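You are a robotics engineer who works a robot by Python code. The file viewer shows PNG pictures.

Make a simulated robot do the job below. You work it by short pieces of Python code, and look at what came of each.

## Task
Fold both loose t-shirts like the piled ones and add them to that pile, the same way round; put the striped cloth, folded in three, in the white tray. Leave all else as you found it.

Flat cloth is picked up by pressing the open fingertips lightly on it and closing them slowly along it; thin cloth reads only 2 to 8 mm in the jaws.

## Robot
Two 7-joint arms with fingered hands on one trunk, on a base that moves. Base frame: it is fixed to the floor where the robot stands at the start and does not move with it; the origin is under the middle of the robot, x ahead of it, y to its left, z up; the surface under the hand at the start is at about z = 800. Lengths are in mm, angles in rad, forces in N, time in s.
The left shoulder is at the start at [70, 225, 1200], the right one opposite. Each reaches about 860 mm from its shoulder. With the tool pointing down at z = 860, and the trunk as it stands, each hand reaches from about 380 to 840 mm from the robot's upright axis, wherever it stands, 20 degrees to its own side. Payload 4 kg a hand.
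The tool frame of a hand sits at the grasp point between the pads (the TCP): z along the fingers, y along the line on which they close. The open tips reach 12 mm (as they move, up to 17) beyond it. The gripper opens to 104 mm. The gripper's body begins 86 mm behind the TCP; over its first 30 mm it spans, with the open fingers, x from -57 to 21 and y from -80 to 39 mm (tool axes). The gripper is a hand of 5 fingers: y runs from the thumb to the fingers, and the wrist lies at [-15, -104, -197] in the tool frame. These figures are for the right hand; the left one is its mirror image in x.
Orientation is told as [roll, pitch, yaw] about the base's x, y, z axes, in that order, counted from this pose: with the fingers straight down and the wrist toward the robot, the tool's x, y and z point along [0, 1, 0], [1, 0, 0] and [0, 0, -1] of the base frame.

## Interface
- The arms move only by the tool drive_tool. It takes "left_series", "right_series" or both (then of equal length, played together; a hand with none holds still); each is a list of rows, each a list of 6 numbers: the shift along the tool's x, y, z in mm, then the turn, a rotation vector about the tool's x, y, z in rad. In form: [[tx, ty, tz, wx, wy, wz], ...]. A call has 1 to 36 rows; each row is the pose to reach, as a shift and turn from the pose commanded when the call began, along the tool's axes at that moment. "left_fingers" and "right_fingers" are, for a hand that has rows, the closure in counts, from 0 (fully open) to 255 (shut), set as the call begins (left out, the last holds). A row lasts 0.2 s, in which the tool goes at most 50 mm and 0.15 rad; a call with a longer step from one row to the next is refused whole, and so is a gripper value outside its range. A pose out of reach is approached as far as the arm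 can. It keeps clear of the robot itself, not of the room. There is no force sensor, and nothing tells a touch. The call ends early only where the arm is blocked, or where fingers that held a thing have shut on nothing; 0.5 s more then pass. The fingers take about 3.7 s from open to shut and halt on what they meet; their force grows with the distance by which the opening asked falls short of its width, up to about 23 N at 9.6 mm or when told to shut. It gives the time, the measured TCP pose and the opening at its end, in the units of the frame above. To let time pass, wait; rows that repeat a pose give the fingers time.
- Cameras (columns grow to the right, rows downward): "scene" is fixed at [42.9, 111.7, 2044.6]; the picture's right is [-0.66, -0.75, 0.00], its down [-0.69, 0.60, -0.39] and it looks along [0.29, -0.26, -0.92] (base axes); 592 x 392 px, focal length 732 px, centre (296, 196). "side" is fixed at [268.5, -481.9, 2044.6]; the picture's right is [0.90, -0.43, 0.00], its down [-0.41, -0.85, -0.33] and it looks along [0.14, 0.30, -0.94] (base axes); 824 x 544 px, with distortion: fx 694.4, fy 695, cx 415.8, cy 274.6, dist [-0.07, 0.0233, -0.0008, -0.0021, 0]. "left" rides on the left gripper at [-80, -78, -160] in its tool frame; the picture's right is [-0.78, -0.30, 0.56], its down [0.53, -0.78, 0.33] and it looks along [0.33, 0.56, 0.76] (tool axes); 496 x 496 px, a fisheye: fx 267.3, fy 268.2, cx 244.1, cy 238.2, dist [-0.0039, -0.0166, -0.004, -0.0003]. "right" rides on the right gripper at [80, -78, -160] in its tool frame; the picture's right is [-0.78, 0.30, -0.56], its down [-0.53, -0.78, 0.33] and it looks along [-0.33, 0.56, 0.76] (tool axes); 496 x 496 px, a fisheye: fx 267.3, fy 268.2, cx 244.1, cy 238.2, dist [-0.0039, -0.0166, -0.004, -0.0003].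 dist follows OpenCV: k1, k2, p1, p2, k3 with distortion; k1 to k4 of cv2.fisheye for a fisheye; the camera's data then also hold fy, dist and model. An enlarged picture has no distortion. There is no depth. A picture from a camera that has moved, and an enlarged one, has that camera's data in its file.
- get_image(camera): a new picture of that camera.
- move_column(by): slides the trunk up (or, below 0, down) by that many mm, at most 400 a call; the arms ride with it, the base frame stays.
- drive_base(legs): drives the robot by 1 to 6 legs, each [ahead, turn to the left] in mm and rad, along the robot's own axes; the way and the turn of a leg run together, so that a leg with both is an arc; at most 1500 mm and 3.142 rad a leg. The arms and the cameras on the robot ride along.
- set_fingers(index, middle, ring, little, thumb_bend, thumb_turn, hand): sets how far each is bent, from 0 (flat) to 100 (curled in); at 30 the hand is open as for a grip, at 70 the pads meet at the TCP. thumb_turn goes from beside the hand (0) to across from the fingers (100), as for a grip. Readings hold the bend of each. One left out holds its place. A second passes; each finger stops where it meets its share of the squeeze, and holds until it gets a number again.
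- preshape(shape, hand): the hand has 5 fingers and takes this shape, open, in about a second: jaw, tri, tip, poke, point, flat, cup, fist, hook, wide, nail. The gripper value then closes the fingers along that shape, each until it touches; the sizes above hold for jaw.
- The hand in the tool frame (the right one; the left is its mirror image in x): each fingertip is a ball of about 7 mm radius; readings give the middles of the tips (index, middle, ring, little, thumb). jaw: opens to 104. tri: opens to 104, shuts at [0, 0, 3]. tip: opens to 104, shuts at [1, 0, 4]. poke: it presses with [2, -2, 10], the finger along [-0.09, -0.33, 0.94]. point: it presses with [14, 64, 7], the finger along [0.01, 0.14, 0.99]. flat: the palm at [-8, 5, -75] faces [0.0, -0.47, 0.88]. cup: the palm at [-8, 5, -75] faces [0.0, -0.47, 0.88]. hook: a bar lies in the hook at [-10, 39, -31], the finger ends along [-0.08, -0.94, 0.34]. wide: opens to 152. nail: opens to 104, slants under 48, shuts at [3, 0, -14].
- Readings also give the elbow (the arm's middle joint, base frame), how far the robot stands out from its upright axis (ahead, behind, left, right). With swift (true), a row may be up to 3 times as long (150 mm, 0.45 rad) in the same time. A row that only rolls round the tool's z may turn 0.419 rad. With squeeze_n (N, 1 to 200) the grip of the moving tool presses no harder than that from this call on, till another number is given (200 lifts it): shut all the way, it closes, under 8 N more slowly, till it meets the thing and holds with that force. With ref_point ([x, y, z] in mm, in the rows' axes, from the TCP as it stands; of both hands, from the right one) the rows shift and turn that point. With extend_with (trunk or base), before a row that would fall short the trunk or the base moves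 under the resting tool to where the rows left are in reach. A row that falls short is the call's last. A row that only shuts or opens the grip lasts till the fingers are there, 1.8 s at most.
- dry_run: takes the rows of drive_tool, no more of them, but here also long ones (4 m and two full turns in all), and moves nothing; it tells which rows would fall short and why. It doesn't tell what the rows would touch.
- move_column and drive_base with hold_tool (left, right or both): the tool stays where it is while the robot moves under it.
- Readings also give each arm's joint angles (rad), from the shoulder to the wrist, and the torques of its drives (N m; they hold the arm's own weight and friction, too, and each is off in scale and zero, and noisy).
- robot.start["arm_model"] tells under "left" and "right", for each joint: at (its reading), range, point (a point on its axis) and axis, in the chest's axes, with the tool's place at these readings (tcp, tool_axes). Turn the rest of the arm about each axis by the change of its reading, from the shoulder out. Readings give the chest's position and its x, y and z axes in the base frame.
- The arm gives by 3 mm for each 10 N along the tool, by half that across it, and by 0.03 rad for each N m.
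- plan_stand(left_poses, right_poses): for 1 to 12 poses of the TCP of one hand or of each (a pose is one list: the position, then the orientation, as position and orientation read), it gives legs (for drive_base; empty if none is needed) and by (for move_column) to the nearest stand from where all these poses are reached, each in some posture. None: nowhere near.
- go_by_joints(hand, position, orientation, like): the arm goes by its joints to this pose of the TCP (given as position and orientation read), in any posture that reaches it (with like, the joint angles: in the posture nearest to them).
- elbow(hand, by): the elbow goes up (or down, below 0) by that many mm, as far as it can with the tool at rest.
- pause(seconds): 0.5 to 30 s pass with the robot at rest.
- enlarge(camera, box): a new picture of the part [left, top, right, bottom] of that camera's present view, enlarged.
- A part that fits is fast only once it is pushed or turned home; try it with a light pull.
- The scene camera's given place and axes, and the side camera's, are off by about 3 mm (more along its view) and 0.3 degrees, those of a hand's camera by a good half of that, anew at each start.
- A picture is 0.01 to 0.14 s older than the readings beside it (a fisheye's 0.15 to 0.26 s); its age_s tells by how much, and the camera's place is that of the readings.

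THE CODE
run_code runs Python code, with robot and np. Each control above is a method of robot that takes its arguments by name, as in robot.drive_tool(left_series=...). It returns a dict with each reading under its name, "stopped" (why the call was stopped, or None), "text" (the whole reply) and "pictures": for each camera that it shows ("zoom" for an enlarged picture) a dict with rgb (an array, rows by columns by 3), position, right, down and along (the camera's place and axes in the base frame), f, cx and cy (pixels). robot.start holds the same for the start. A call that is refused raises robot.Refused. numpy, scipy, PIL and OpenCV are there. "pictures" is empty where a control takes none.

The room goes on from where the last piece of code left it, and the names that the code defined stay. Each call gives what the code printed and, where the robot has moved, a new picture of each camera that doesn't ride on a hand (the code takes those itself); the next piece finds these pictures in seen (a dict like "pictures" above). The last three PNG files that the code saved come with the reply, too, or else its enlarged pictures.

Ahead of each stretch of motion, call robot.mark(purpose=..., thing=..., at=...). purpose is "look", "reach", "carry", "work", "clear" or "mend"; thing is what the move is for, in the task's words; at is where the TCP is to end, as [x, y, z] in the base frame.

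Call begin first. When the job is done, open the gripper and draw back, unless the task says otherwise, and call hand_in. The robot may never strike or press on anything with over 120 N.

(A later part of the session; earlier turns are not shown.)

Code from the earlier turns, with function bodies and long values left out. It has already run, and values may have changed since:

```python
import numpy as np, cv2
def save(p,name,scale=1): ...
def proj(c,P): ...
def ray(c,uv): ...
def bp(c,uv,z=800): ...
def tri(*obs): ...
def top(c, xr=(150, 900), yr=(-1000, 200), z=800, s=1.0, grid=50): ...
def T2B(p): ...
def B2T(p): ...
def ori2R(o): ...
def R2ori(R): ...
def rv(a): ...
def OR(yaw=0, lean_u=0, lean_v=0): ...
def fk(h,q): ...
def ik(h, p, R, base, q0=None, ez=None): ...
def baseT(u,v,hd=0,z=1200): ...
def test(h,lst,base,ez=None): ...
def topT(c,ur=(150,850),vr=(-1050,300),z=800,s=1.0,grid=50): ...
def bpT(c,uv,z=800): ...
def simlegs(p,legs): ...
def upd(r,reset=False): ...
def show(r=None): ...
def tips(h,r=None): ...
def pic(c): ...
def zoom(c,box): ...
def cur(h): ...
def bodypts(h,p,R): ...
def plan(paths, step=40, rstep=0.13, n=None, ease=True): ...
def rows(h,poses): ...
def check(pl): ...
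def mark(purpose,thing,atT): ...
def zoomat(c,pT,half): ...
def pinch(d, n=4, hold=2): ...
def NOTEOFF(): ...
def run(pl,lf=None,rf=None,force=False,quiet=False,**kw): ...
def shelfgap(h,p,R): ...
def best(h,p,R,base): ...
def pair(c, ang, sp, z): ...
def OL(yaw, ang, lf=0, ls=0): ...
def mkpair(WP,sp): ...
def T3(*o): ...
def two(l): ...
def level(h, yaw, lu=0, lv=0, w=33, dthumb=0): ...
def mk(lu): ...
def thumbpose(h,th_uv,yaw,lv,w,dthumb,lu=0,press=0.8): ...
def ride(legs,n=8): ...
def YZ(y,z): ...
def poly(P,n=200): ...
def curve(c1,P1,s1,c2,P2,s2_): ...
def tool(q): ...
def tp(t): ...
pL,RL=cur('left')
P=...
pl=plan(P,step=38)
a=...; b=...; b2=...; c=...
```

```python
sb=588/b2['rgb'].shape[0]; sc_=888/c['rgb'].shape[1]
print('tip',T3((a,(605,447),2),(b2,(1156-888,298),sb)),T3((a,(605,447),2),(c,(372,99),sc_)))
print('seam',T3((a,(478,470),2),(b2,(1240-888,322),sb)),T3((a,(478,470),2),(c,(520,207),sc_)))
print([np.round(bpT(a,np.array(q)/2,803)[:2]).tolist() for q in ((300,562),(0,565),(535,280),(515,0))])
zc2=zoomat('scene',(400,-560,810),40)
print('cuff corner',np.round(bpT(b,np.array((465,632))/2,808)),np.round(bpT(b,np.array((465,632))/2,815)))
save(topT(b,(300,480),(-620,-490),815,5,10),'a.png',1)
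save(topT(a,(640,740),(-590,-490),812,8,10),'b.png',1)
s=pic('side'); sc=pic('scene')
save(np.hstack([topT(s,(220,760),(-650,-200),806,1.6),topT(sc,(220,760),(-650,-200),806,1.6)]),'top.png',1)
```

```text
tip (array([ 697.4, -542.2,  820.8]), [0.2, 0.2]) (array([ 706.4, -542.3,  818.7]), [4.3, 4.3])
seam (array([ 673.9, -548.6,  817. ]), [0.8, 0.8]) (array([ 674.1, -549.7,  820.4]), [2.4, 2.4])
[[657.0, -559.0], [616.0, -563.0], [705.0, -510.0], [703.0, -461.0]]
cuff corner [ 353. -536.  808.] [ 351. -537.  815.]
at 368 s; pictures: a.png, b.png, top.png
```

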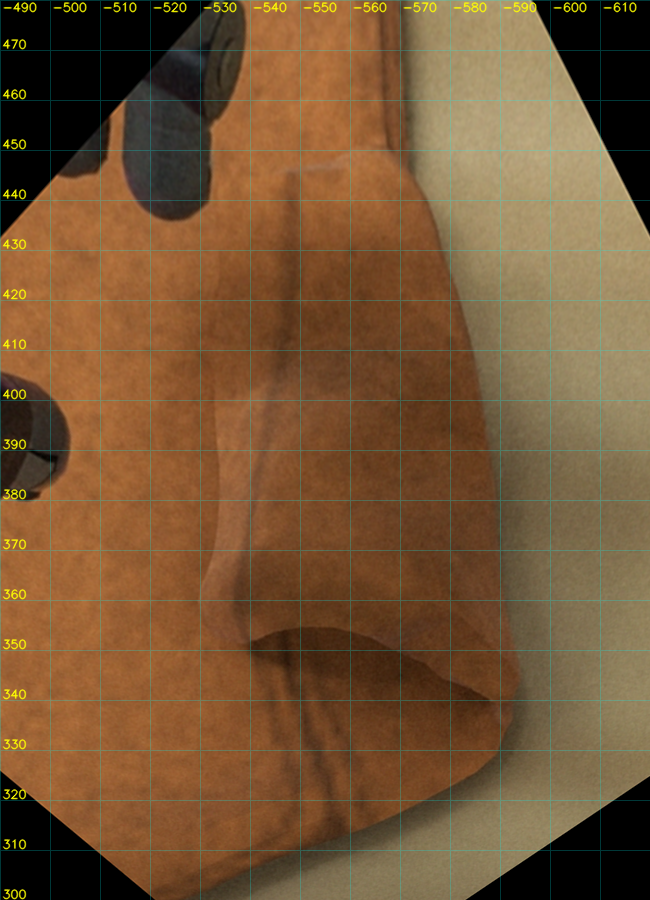

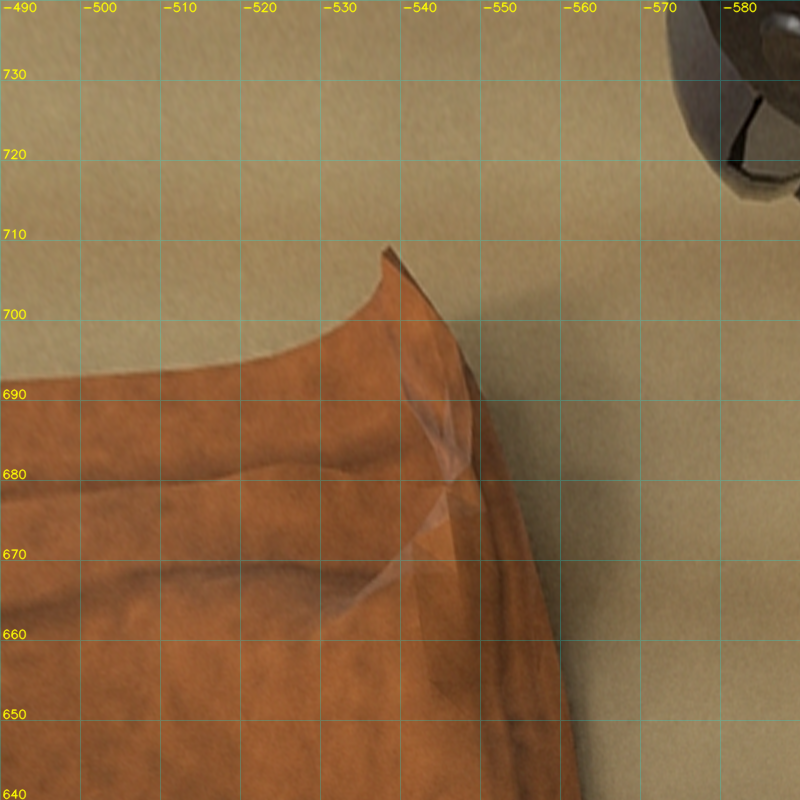

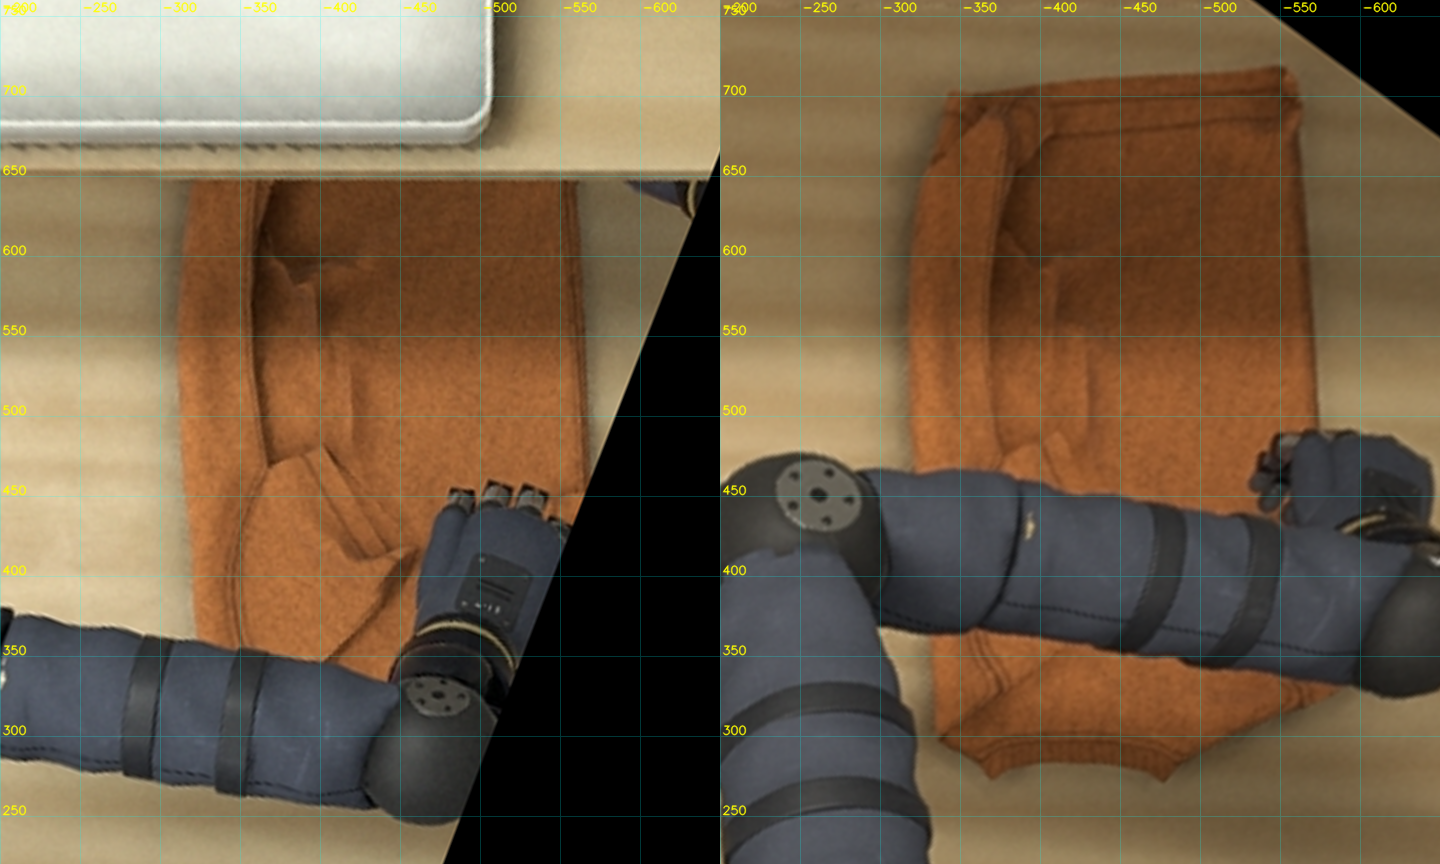

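```python
RgL,_=level('left',-16,0,0,33,0); gL=np.array([361,-550,821.5])
RgR,_=level('right',72,28,0,33,-3); gR=np.array([677,-545,816.])
print(np.round([gR+B2T(RgR@np.array(t)) for t in ([0,24,3.5],[0,-24,2.5])],0).tolist())
pl=plan({'left':[(gL+[2,4,28],RgL),(gL,RgL)],'right':[(gR+[-6,-3,28],RgR),(gR,RgR)]},step=16)
if check(pl):
    run(pl)
    print(np.round(tips('left'),1).tolist()); print(np.round(tips('right'),1).tolist())
    b=zoomat('left',gL,70); save(b['rgb'],'a.png',2)
    a=zoomat('right',gR,70); save(a['rgb'],'b.png',2)
```

```text
[[685.0, -522.0, 816.0], [672.0, -568.0, 810.0]]
left 6 rows; shelf gap 205
right 6 rows; shelf gap 60
hand gap 59
every row is in reach
t 369.2 stopped None base [ -55. -392.] -0.005 chest z 1199.7
left [ 362.  -550.1  821.2] dev [ 1.  -0.1 -0.3] w 31.6 el [ 307. -199. 1049.] q [ 1.1  -0.03 -1.73  1.68  0.42 -1.46  1.56]
right [ 677.8 -545.   815.8] dev [ 0.8  0.  -0.2] w 32.2 el [ 275. -729. 1035.] q [ 0.98  0.38 -0.97  0.83  1.57 -0.7  -1.43]
[[382.8, -562.2, 817.4], [387.6, -545.9, 818.0], [391.8, -529.2, 821.1], [397.1, -517.1, 834.7], [338.6, -543.1, 817.2]]
[[685.8, -523.1, 815.3], [661.6, -551.3, 859.7], [671.3, -558.6, 874.9], [676.3, -564.6, 885.0], [673.7, -568.3, 809.9]]
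at 369 s; pictures: scene, side, a.png, b.png
```

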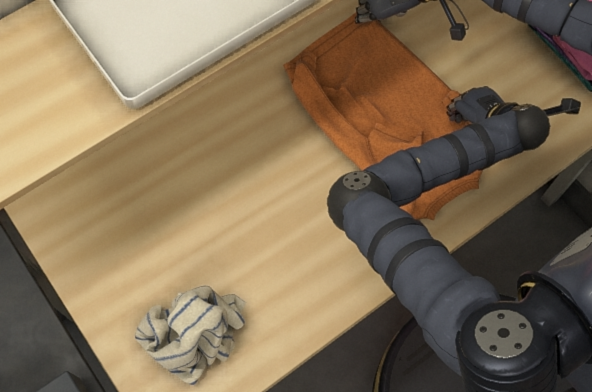

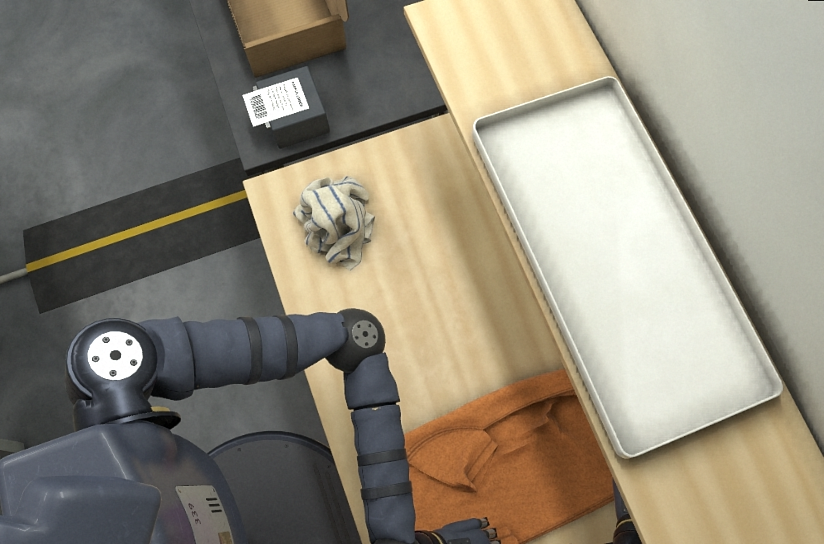

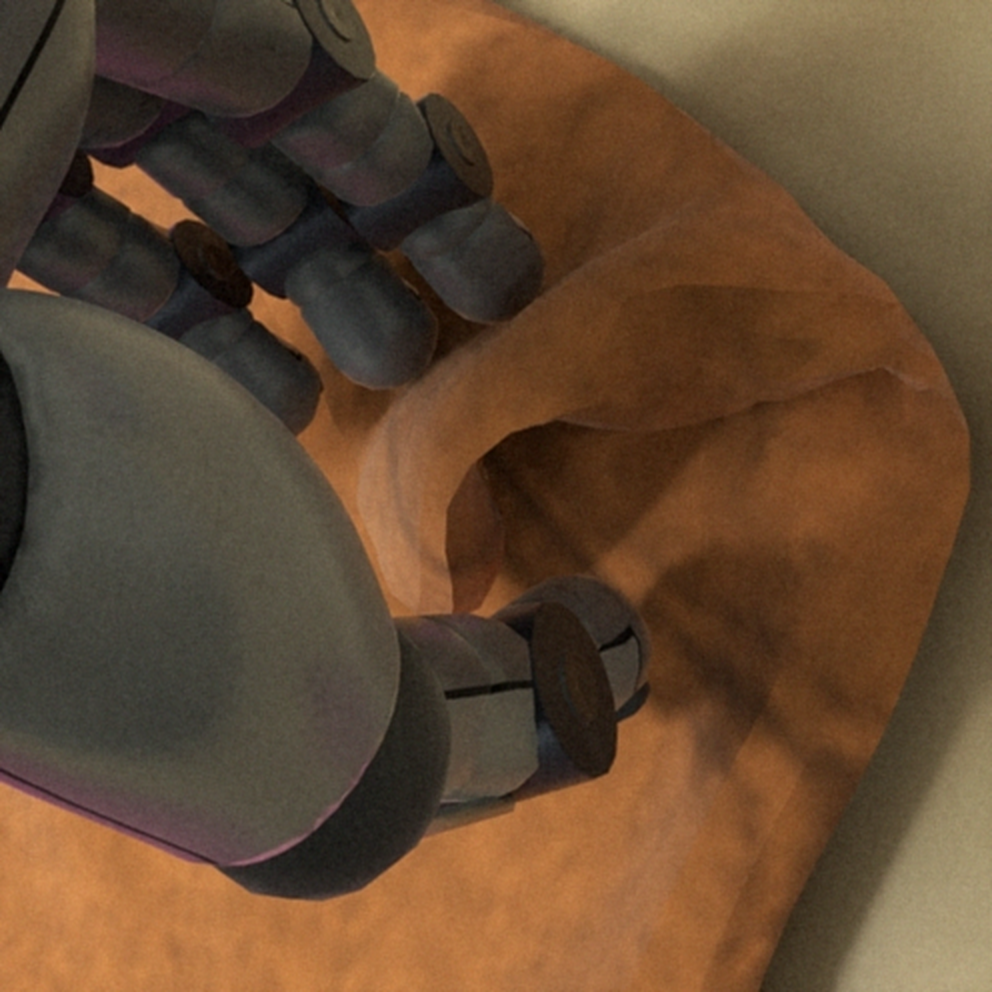

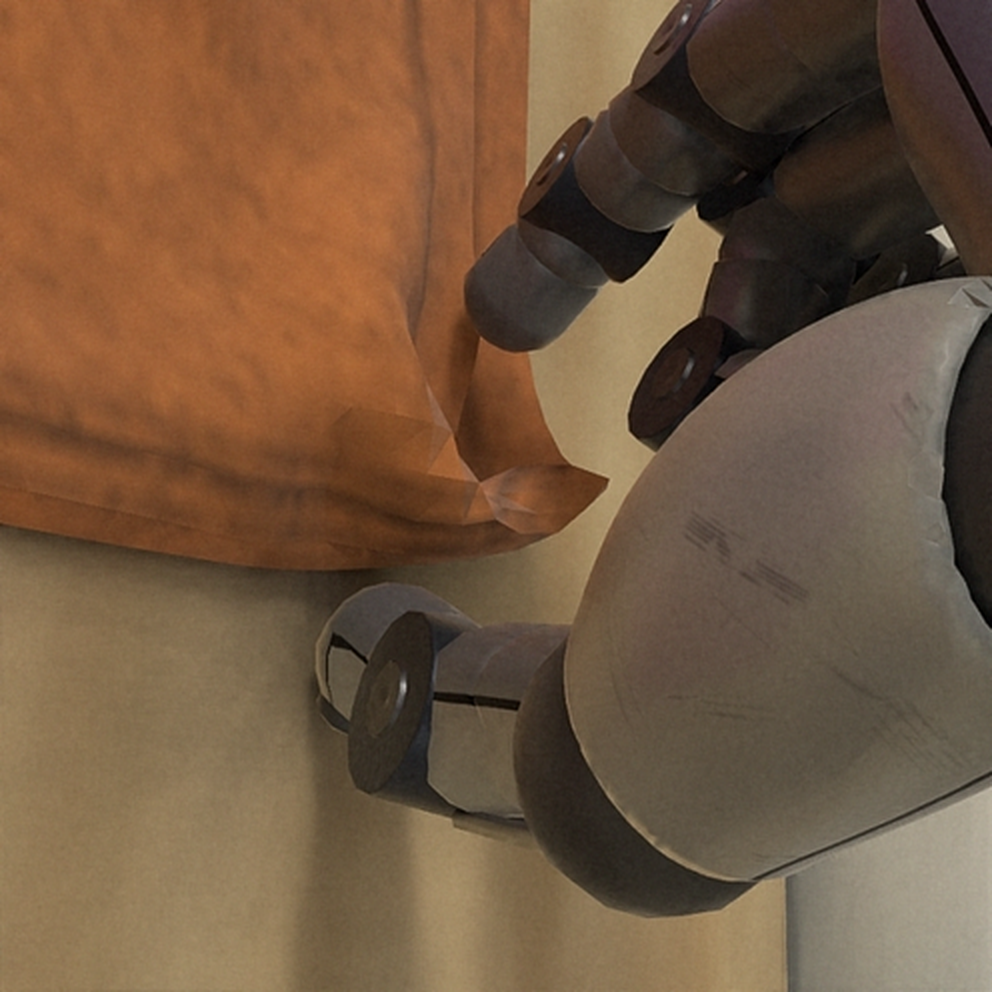

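```python
pinch({'left':(6,-2,0),'right':(1,4,-1)},n=3,hold=3)
P={'left':[((368,-535,870),RgL),((370,-490,900),RgL)],'right':[((679,-540,838),OR(72,28,0)),((681,-512,864),OR(70,28,-6))]}
pl=plan(P,step=20)
if check(pl):
    mark('work','orange t-shirt: fold the right side in',(376,-386,838))
    run(pl)
    l=pic('left'); r=pic('right'); save(np.hstack([l['rgb'],r['rgb']]),'hands.png',1.5)
```

```text
t 370.9 stopped None base [ -55. -392.] -0.005 chest z 1199.6
left [ 368.1 -552.4  821. ] dev [ 1.1 -0.4 -0.5] w 0.0 el [ 307. -201. 1050.] q [ 1.11 -0.03 -1.72  1.66  0.42 -1.45  1.55]
right [ 679.4 -540.9  814.4] dev [ 1.4  0.1 -0.6] w 0.0 el [ 277. -725. 1035.] q [ 0.98  0.37 -0.97  0.82  1.57 -0.7  -1.44]
left 7 rows; shelf gap 191
right 7 rows; shelf gap 53
hand gap 57
every row is in reach
t 372.9 stopped None base [ -55. -392.] -0.005 chest z 1199.2
left [ 371.6 -490.2  899.5] dev [ 1.6 -0.2 -0.5] w 0.0 el [ 323. -139. 1085.] q [ 1.22  0.16 -1.6   1.96  0.55 -1.58  1.5 ]
right [ 682.7 -511.8  862.9] dev [ 1.7  0.2 -1.1] w 0.0 el [ 290. -731. 1063.] q [ 1.09  0.39 -1.14  0.99  1.32 -0.69 -1.01]
at 373 s; pictures: scene, side, hands.png
```

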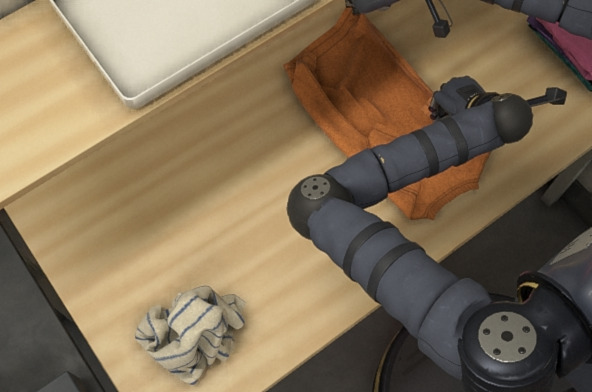

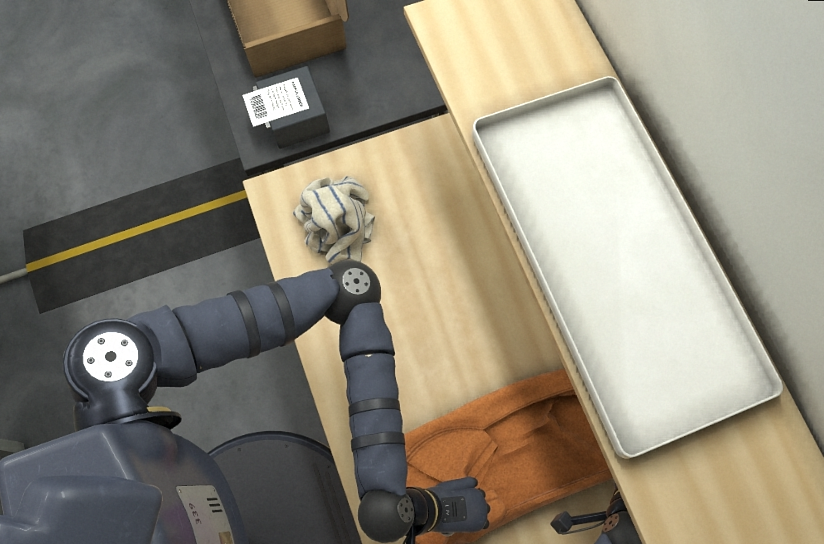

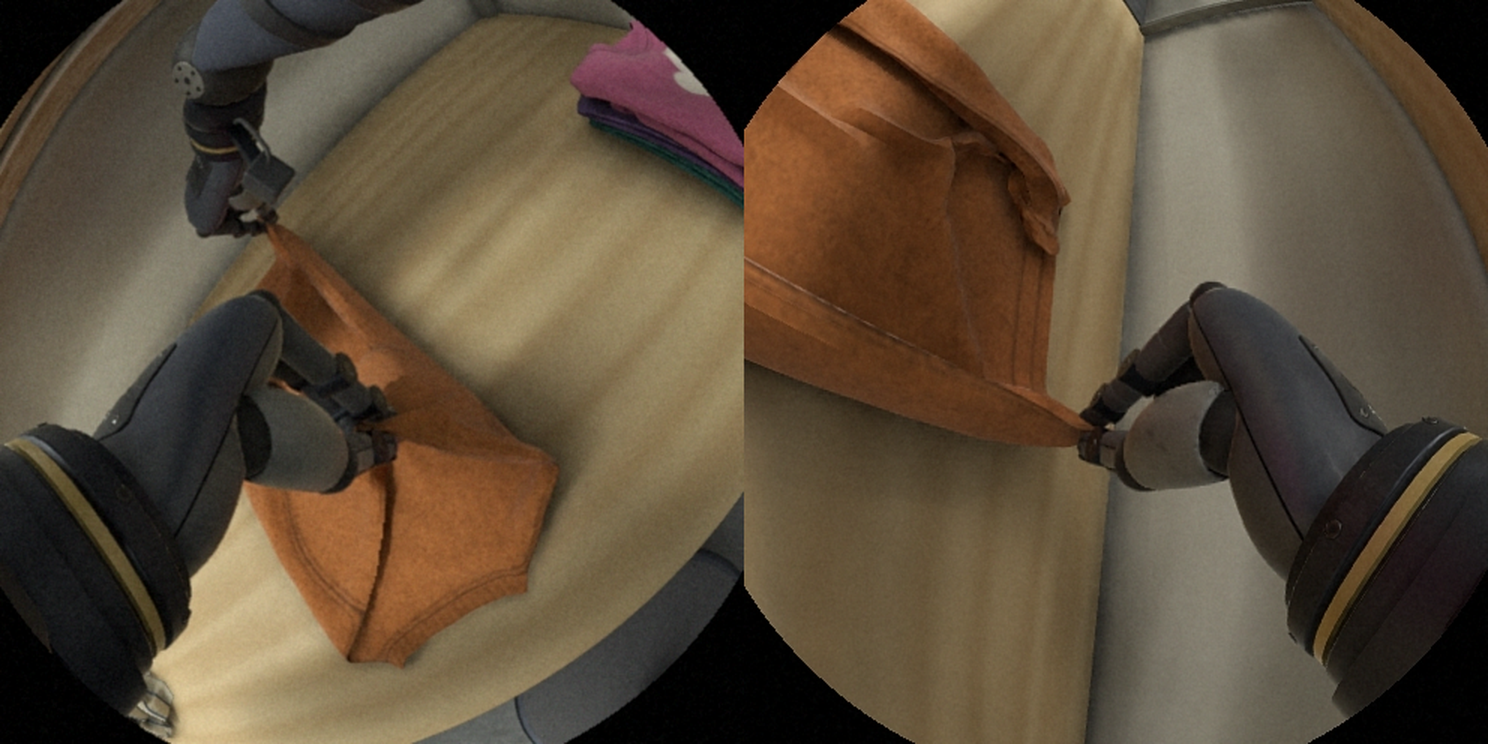

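```python
P={'left':[((373,-440,888),RgL),((375,-402,860),RgL),((376,-388,838),RgL)],
   'right':[((683,-484,860),OR(66,28,-14)),((685,-460,843),OR(62,28,-22)),((685,-450,825),OR(60,28,-26))]}
pl=plan(P,step=18)
if check(pl):
    run(pl)
    s=pic('side'); sc=pic('scene')
    save(np.hstack([topT(s,(220,760),(-650,-200),808,1.6),topT(sc,(220,760),(-650,-200),808,1.6)]),'top.png',1)
    l=pic('left'); r=pic('right'); save(np.hstack([l['rgb'],r['rgb']]),'hands.png',1.5)
    save(np.hstack([topT(l,(220,760),(-650,-200),808,1.6),topT(r,(220,760),(-650,-200),808,1.6)]),'top2.png',1)
```

```text
left 9 rows; shelf gap 192
right 9 rows; shelf gap 51
hand gap 44
every row is in reach
t 376.1 stopped None base [ -55. -392.] -0.005 chest z 1199.4
left [ 377.5 -388.   837. ] dev [ 1.5 -0.  -1. ] w 0.0 el [ 288.  -35. 1071.] q [ 1.14  0.48 -1.71  2.09  0.4  -1.38  1.49]
right [ 686.5 -449.7  823.4] dev [ 1.5  0.3 -1.6] w 0.0 el [ 310. -645. 1061.] q [ 1.13  0.13 -1.34  0.86  0.64 -0.75 -0.3 ]
at 376 s; pictures: scene, side, top.png, hands.png, top2.png
```

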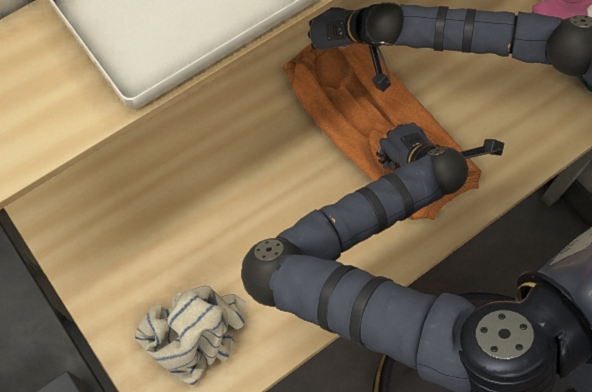

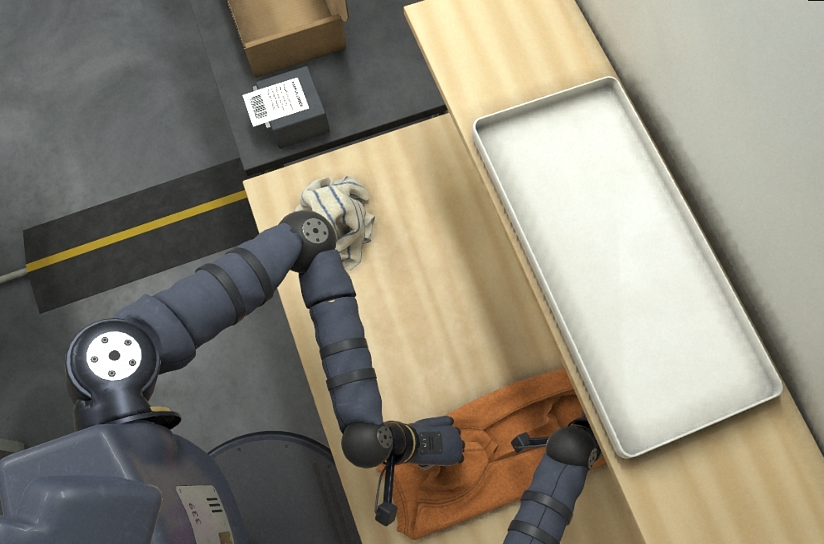

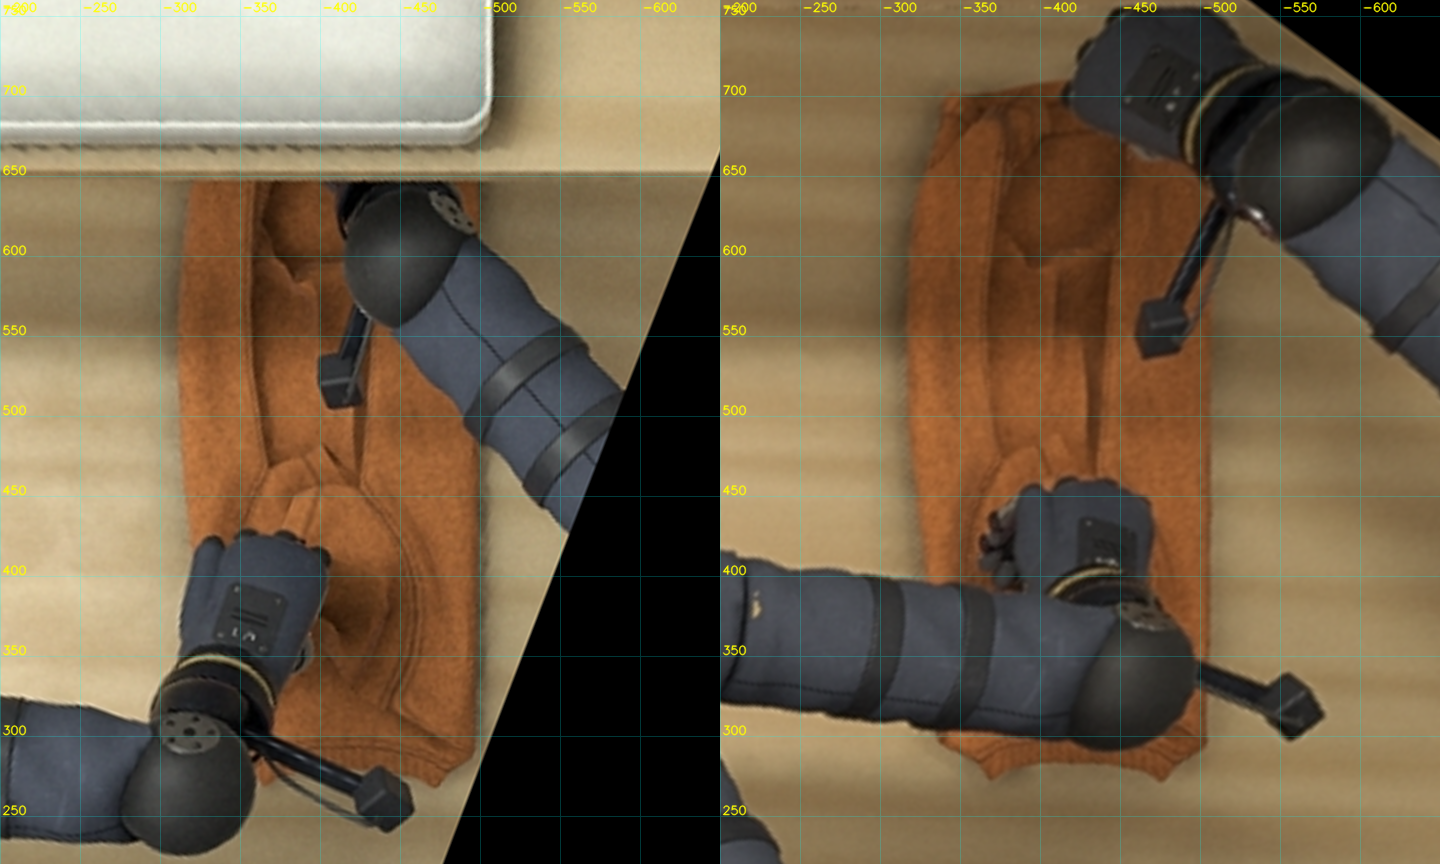

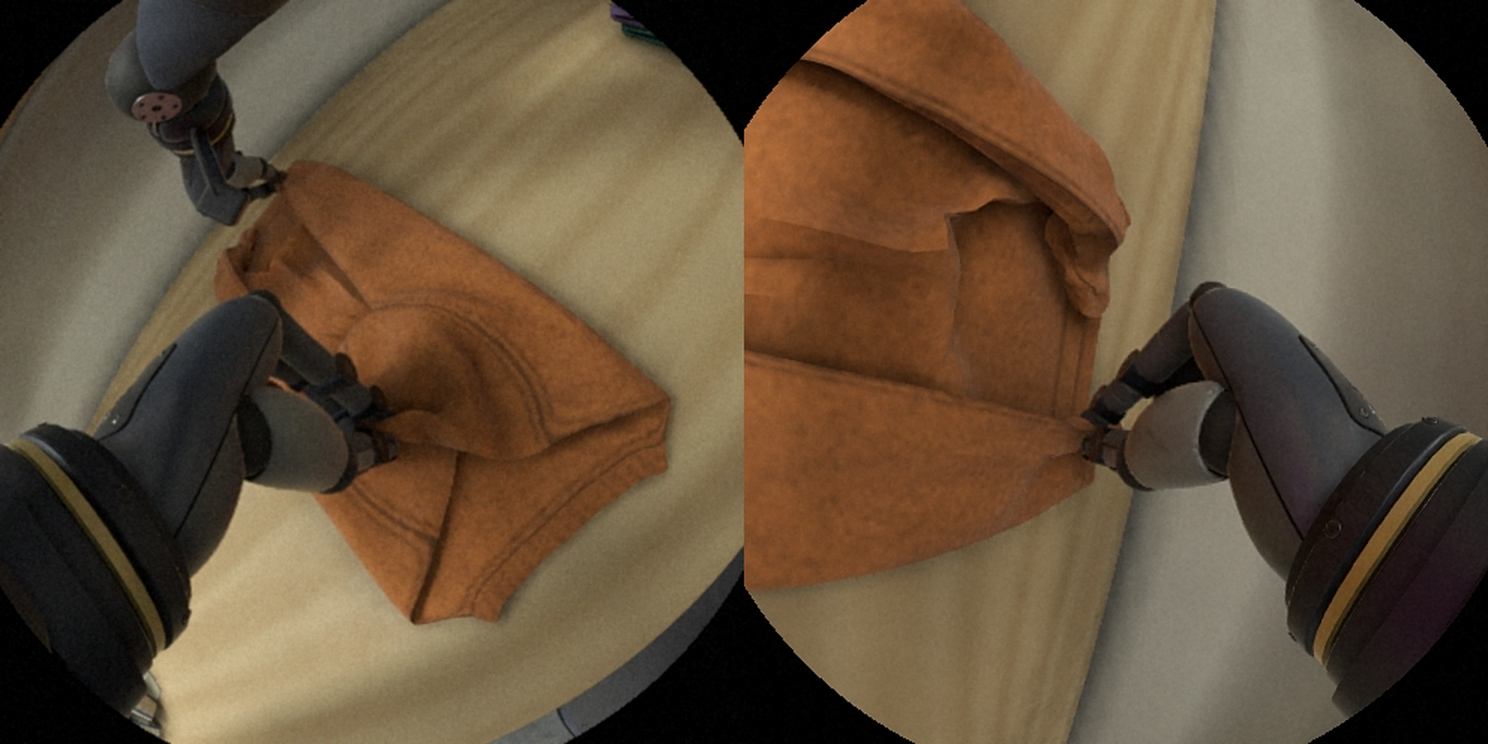

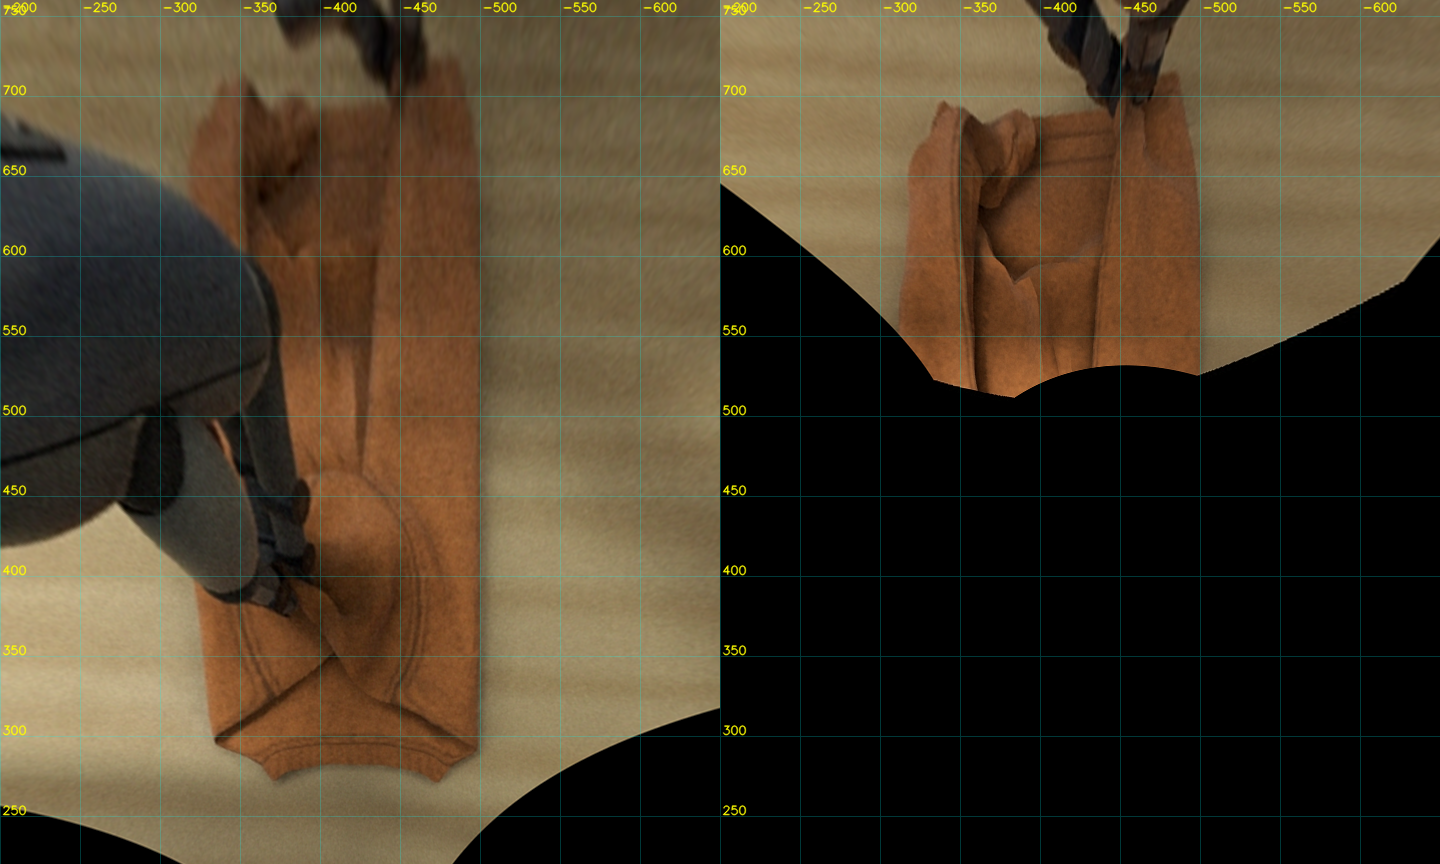

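```python
show()
s=pic('side'); 
save(topT(s,(200,800),(-1050,250),820,1.0,50),'top.png',1)
```

```text
t 376.1 stopped None base [ -55. -392.] -0.005 chest z 1199.4
left [ 377.5 -388.   837. ] dev [ 1.5 -0.  -1. ] w 0.0 el [ 288.  -35. 1071.] q [ 1.14  0.48 -1.71  2.09  0.4  -1.38  1.49]
right [ 686.5 -449.7  823.4] dev [ 1.5  0.3 -1.6] w 0.0 el [ 310. -645. 1061.] q [ 1.13  0.13 -1.34  0.86  0.64 -0.75 -0.3 ]
at 376 s; pictures: top.png
```

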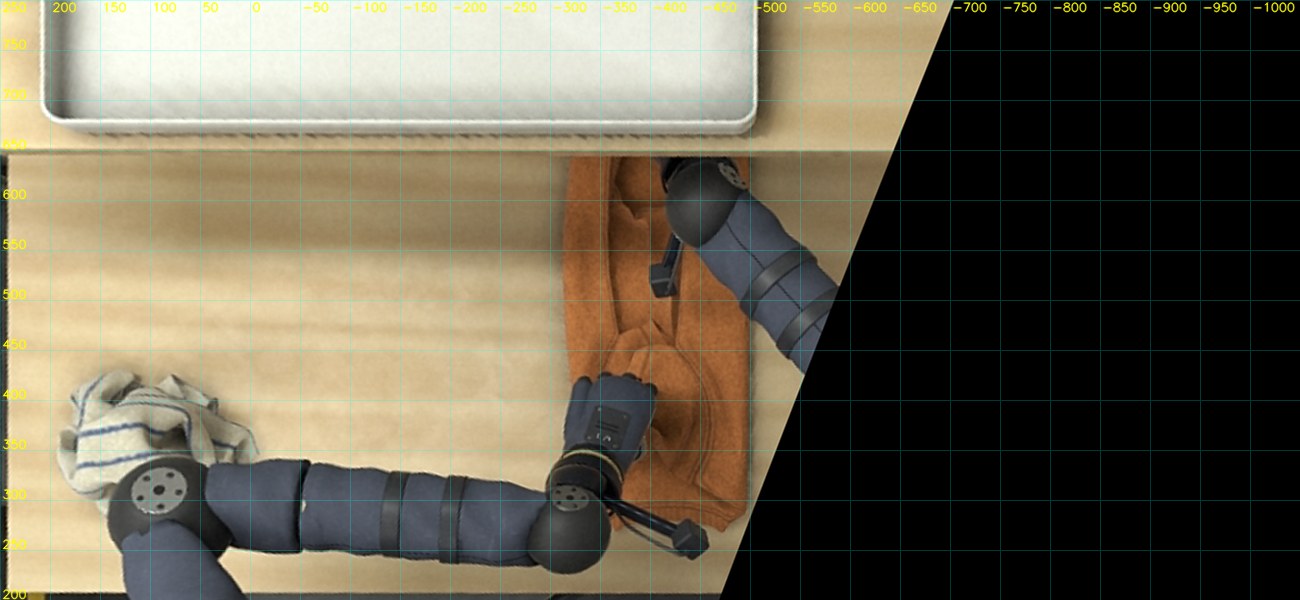

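```python
save(pic('left')['rgb'],'l.png',2); save(pic('right')['rgb'],'r.png',2)
z=zoomat('scene',(480,-410,820),100); save(z['rgb'],'z.png',1)
for h in('left','right'): print(np.round(tips(h)), np.round(B2T(cur(h)[1][:,1]),2),np.round(B2T(cur(h)[1][:,2]),2))
```

```text
[[ 380. -396.  832.]
 [ 384. -379.  832.]
 [ 383. -361.  837.]
 [ 391. -348.  849.]
 [ 370. -386.  833.]] [ 0.96 -0.28  0.03] [ 0.03 -0.01 -1.  ]
[[ 689. -449.  819.]
 [ 665. -430.  875.]
 [ 673. -434.  890.]
 [ 678. -438.  901.]
 [ 688. -458.  825.]] [ 0.53  0.83 -0.14] [ 0.45 -0.42 -0.79]
at 376 s; pictures: l.png, r.png, z.png
```

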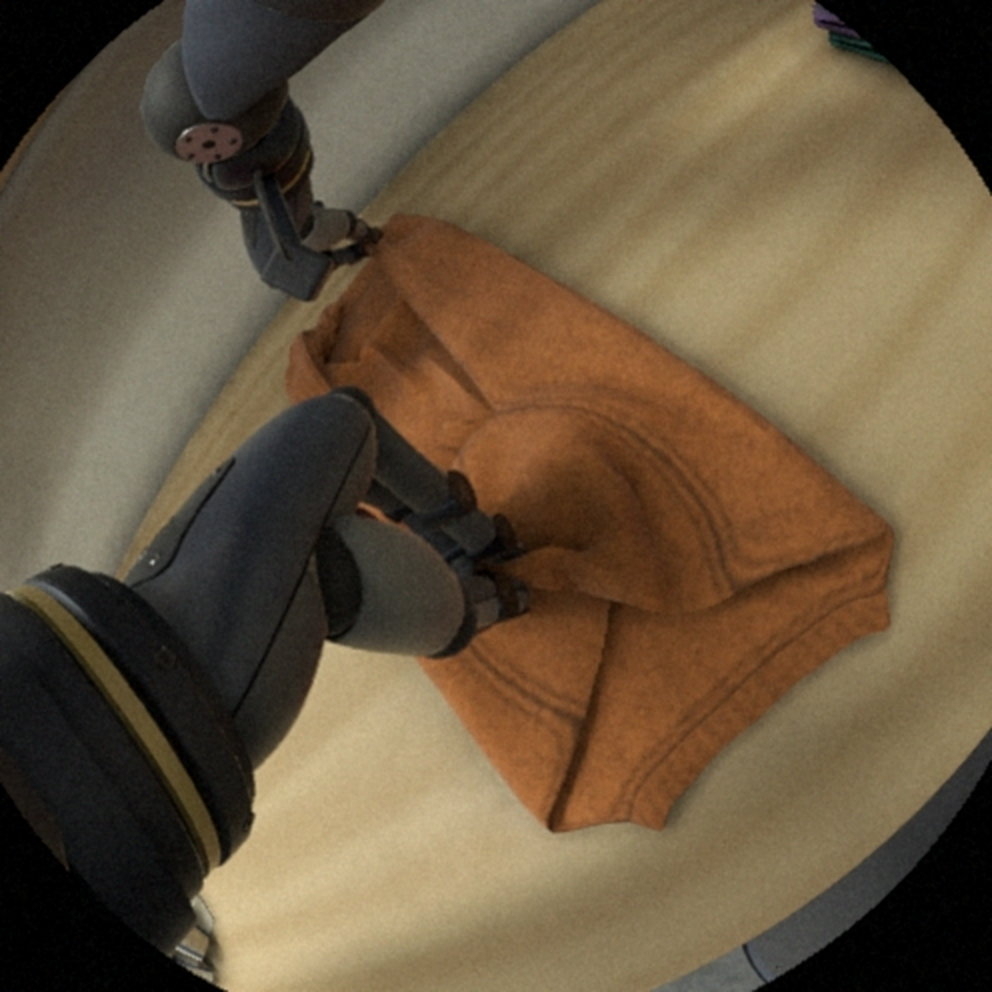

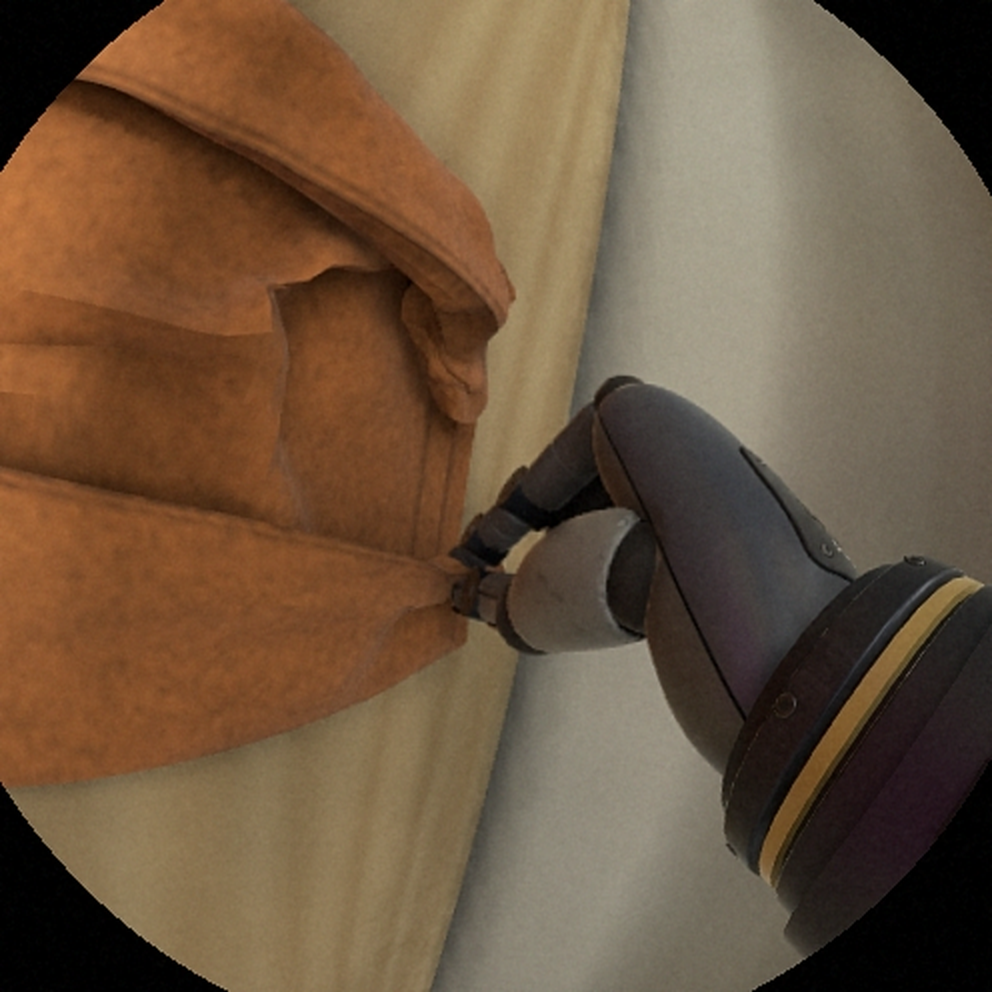

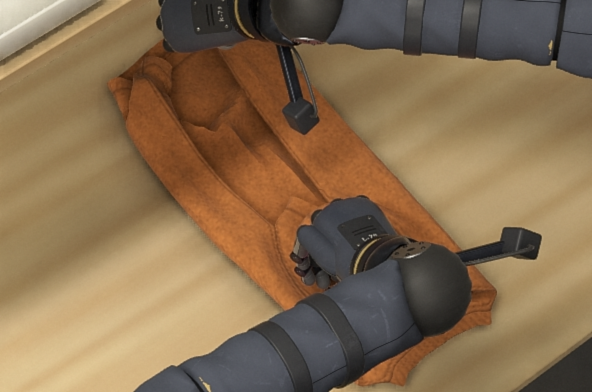

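```python
mark('clear','orange t-shirt',(345,-350,905))
pL,RL=cur('left'); pR,RR=cur('right')
yR=B2T(RR[:,1]); yR[2]=0
pl={'left':[(pL+np.array([0,6,1])*min(1,(i+1)/5),RL) for i in range(6)],
    'right':[(pR+(yR*13+np.array([0,0,4]))*min(1,(i+1)/5),RR) for i in range(6)]}
check(pl)
run(pl,lf=177,rf=177,quiet=True)
pL,RL=cur('left'); pR,RR=cur('right')
pl=plan({'left':[(pL+[0,6,25],None),(pL+[-5,20,65],None)],'right':[(pR+[0,6,25],None),(pR+[-25,5,62],None)]},step=25)
check(pl); run(pl)
save(pic('left')['rgb'],'l.png',2); save(pic('right')['rgb'],'r.png',2)
z=zoomat('scene',(480,-410,820),100); save(z['rgb'],'z.png',1.5)
```

```text
left 6 rows; shelf gap 233
right 6 rows; shelf gap 56
hand gap 45
every row is in reach
left 5 rows; shelf gap 188
right 5 rows; shelf gap 25
hand gap 37
every row is in reach
t 378.9 stopped None base [ -55. -392.] -0.005 chest z 1199.5
left [ 372.2 -361.8  903. ] dev [ 1.2  0.2 -1. ] w 32.9 el [ 288.   -6. 1108.] q [ 1.25  0.58 -1.63  2.25  0.55 -1.46  1.45]
right [ 668.  -434.4  889.9] dev [ 1.1 -0.2 -1.1] w 34.5 el [ 315. -665. 1082.] q [ 1.19  0.19 -1.31  1.1   0.63 -0.94 -0.23]
at 379 s; pictures: scene, side, l.png, r.png, z.png
```

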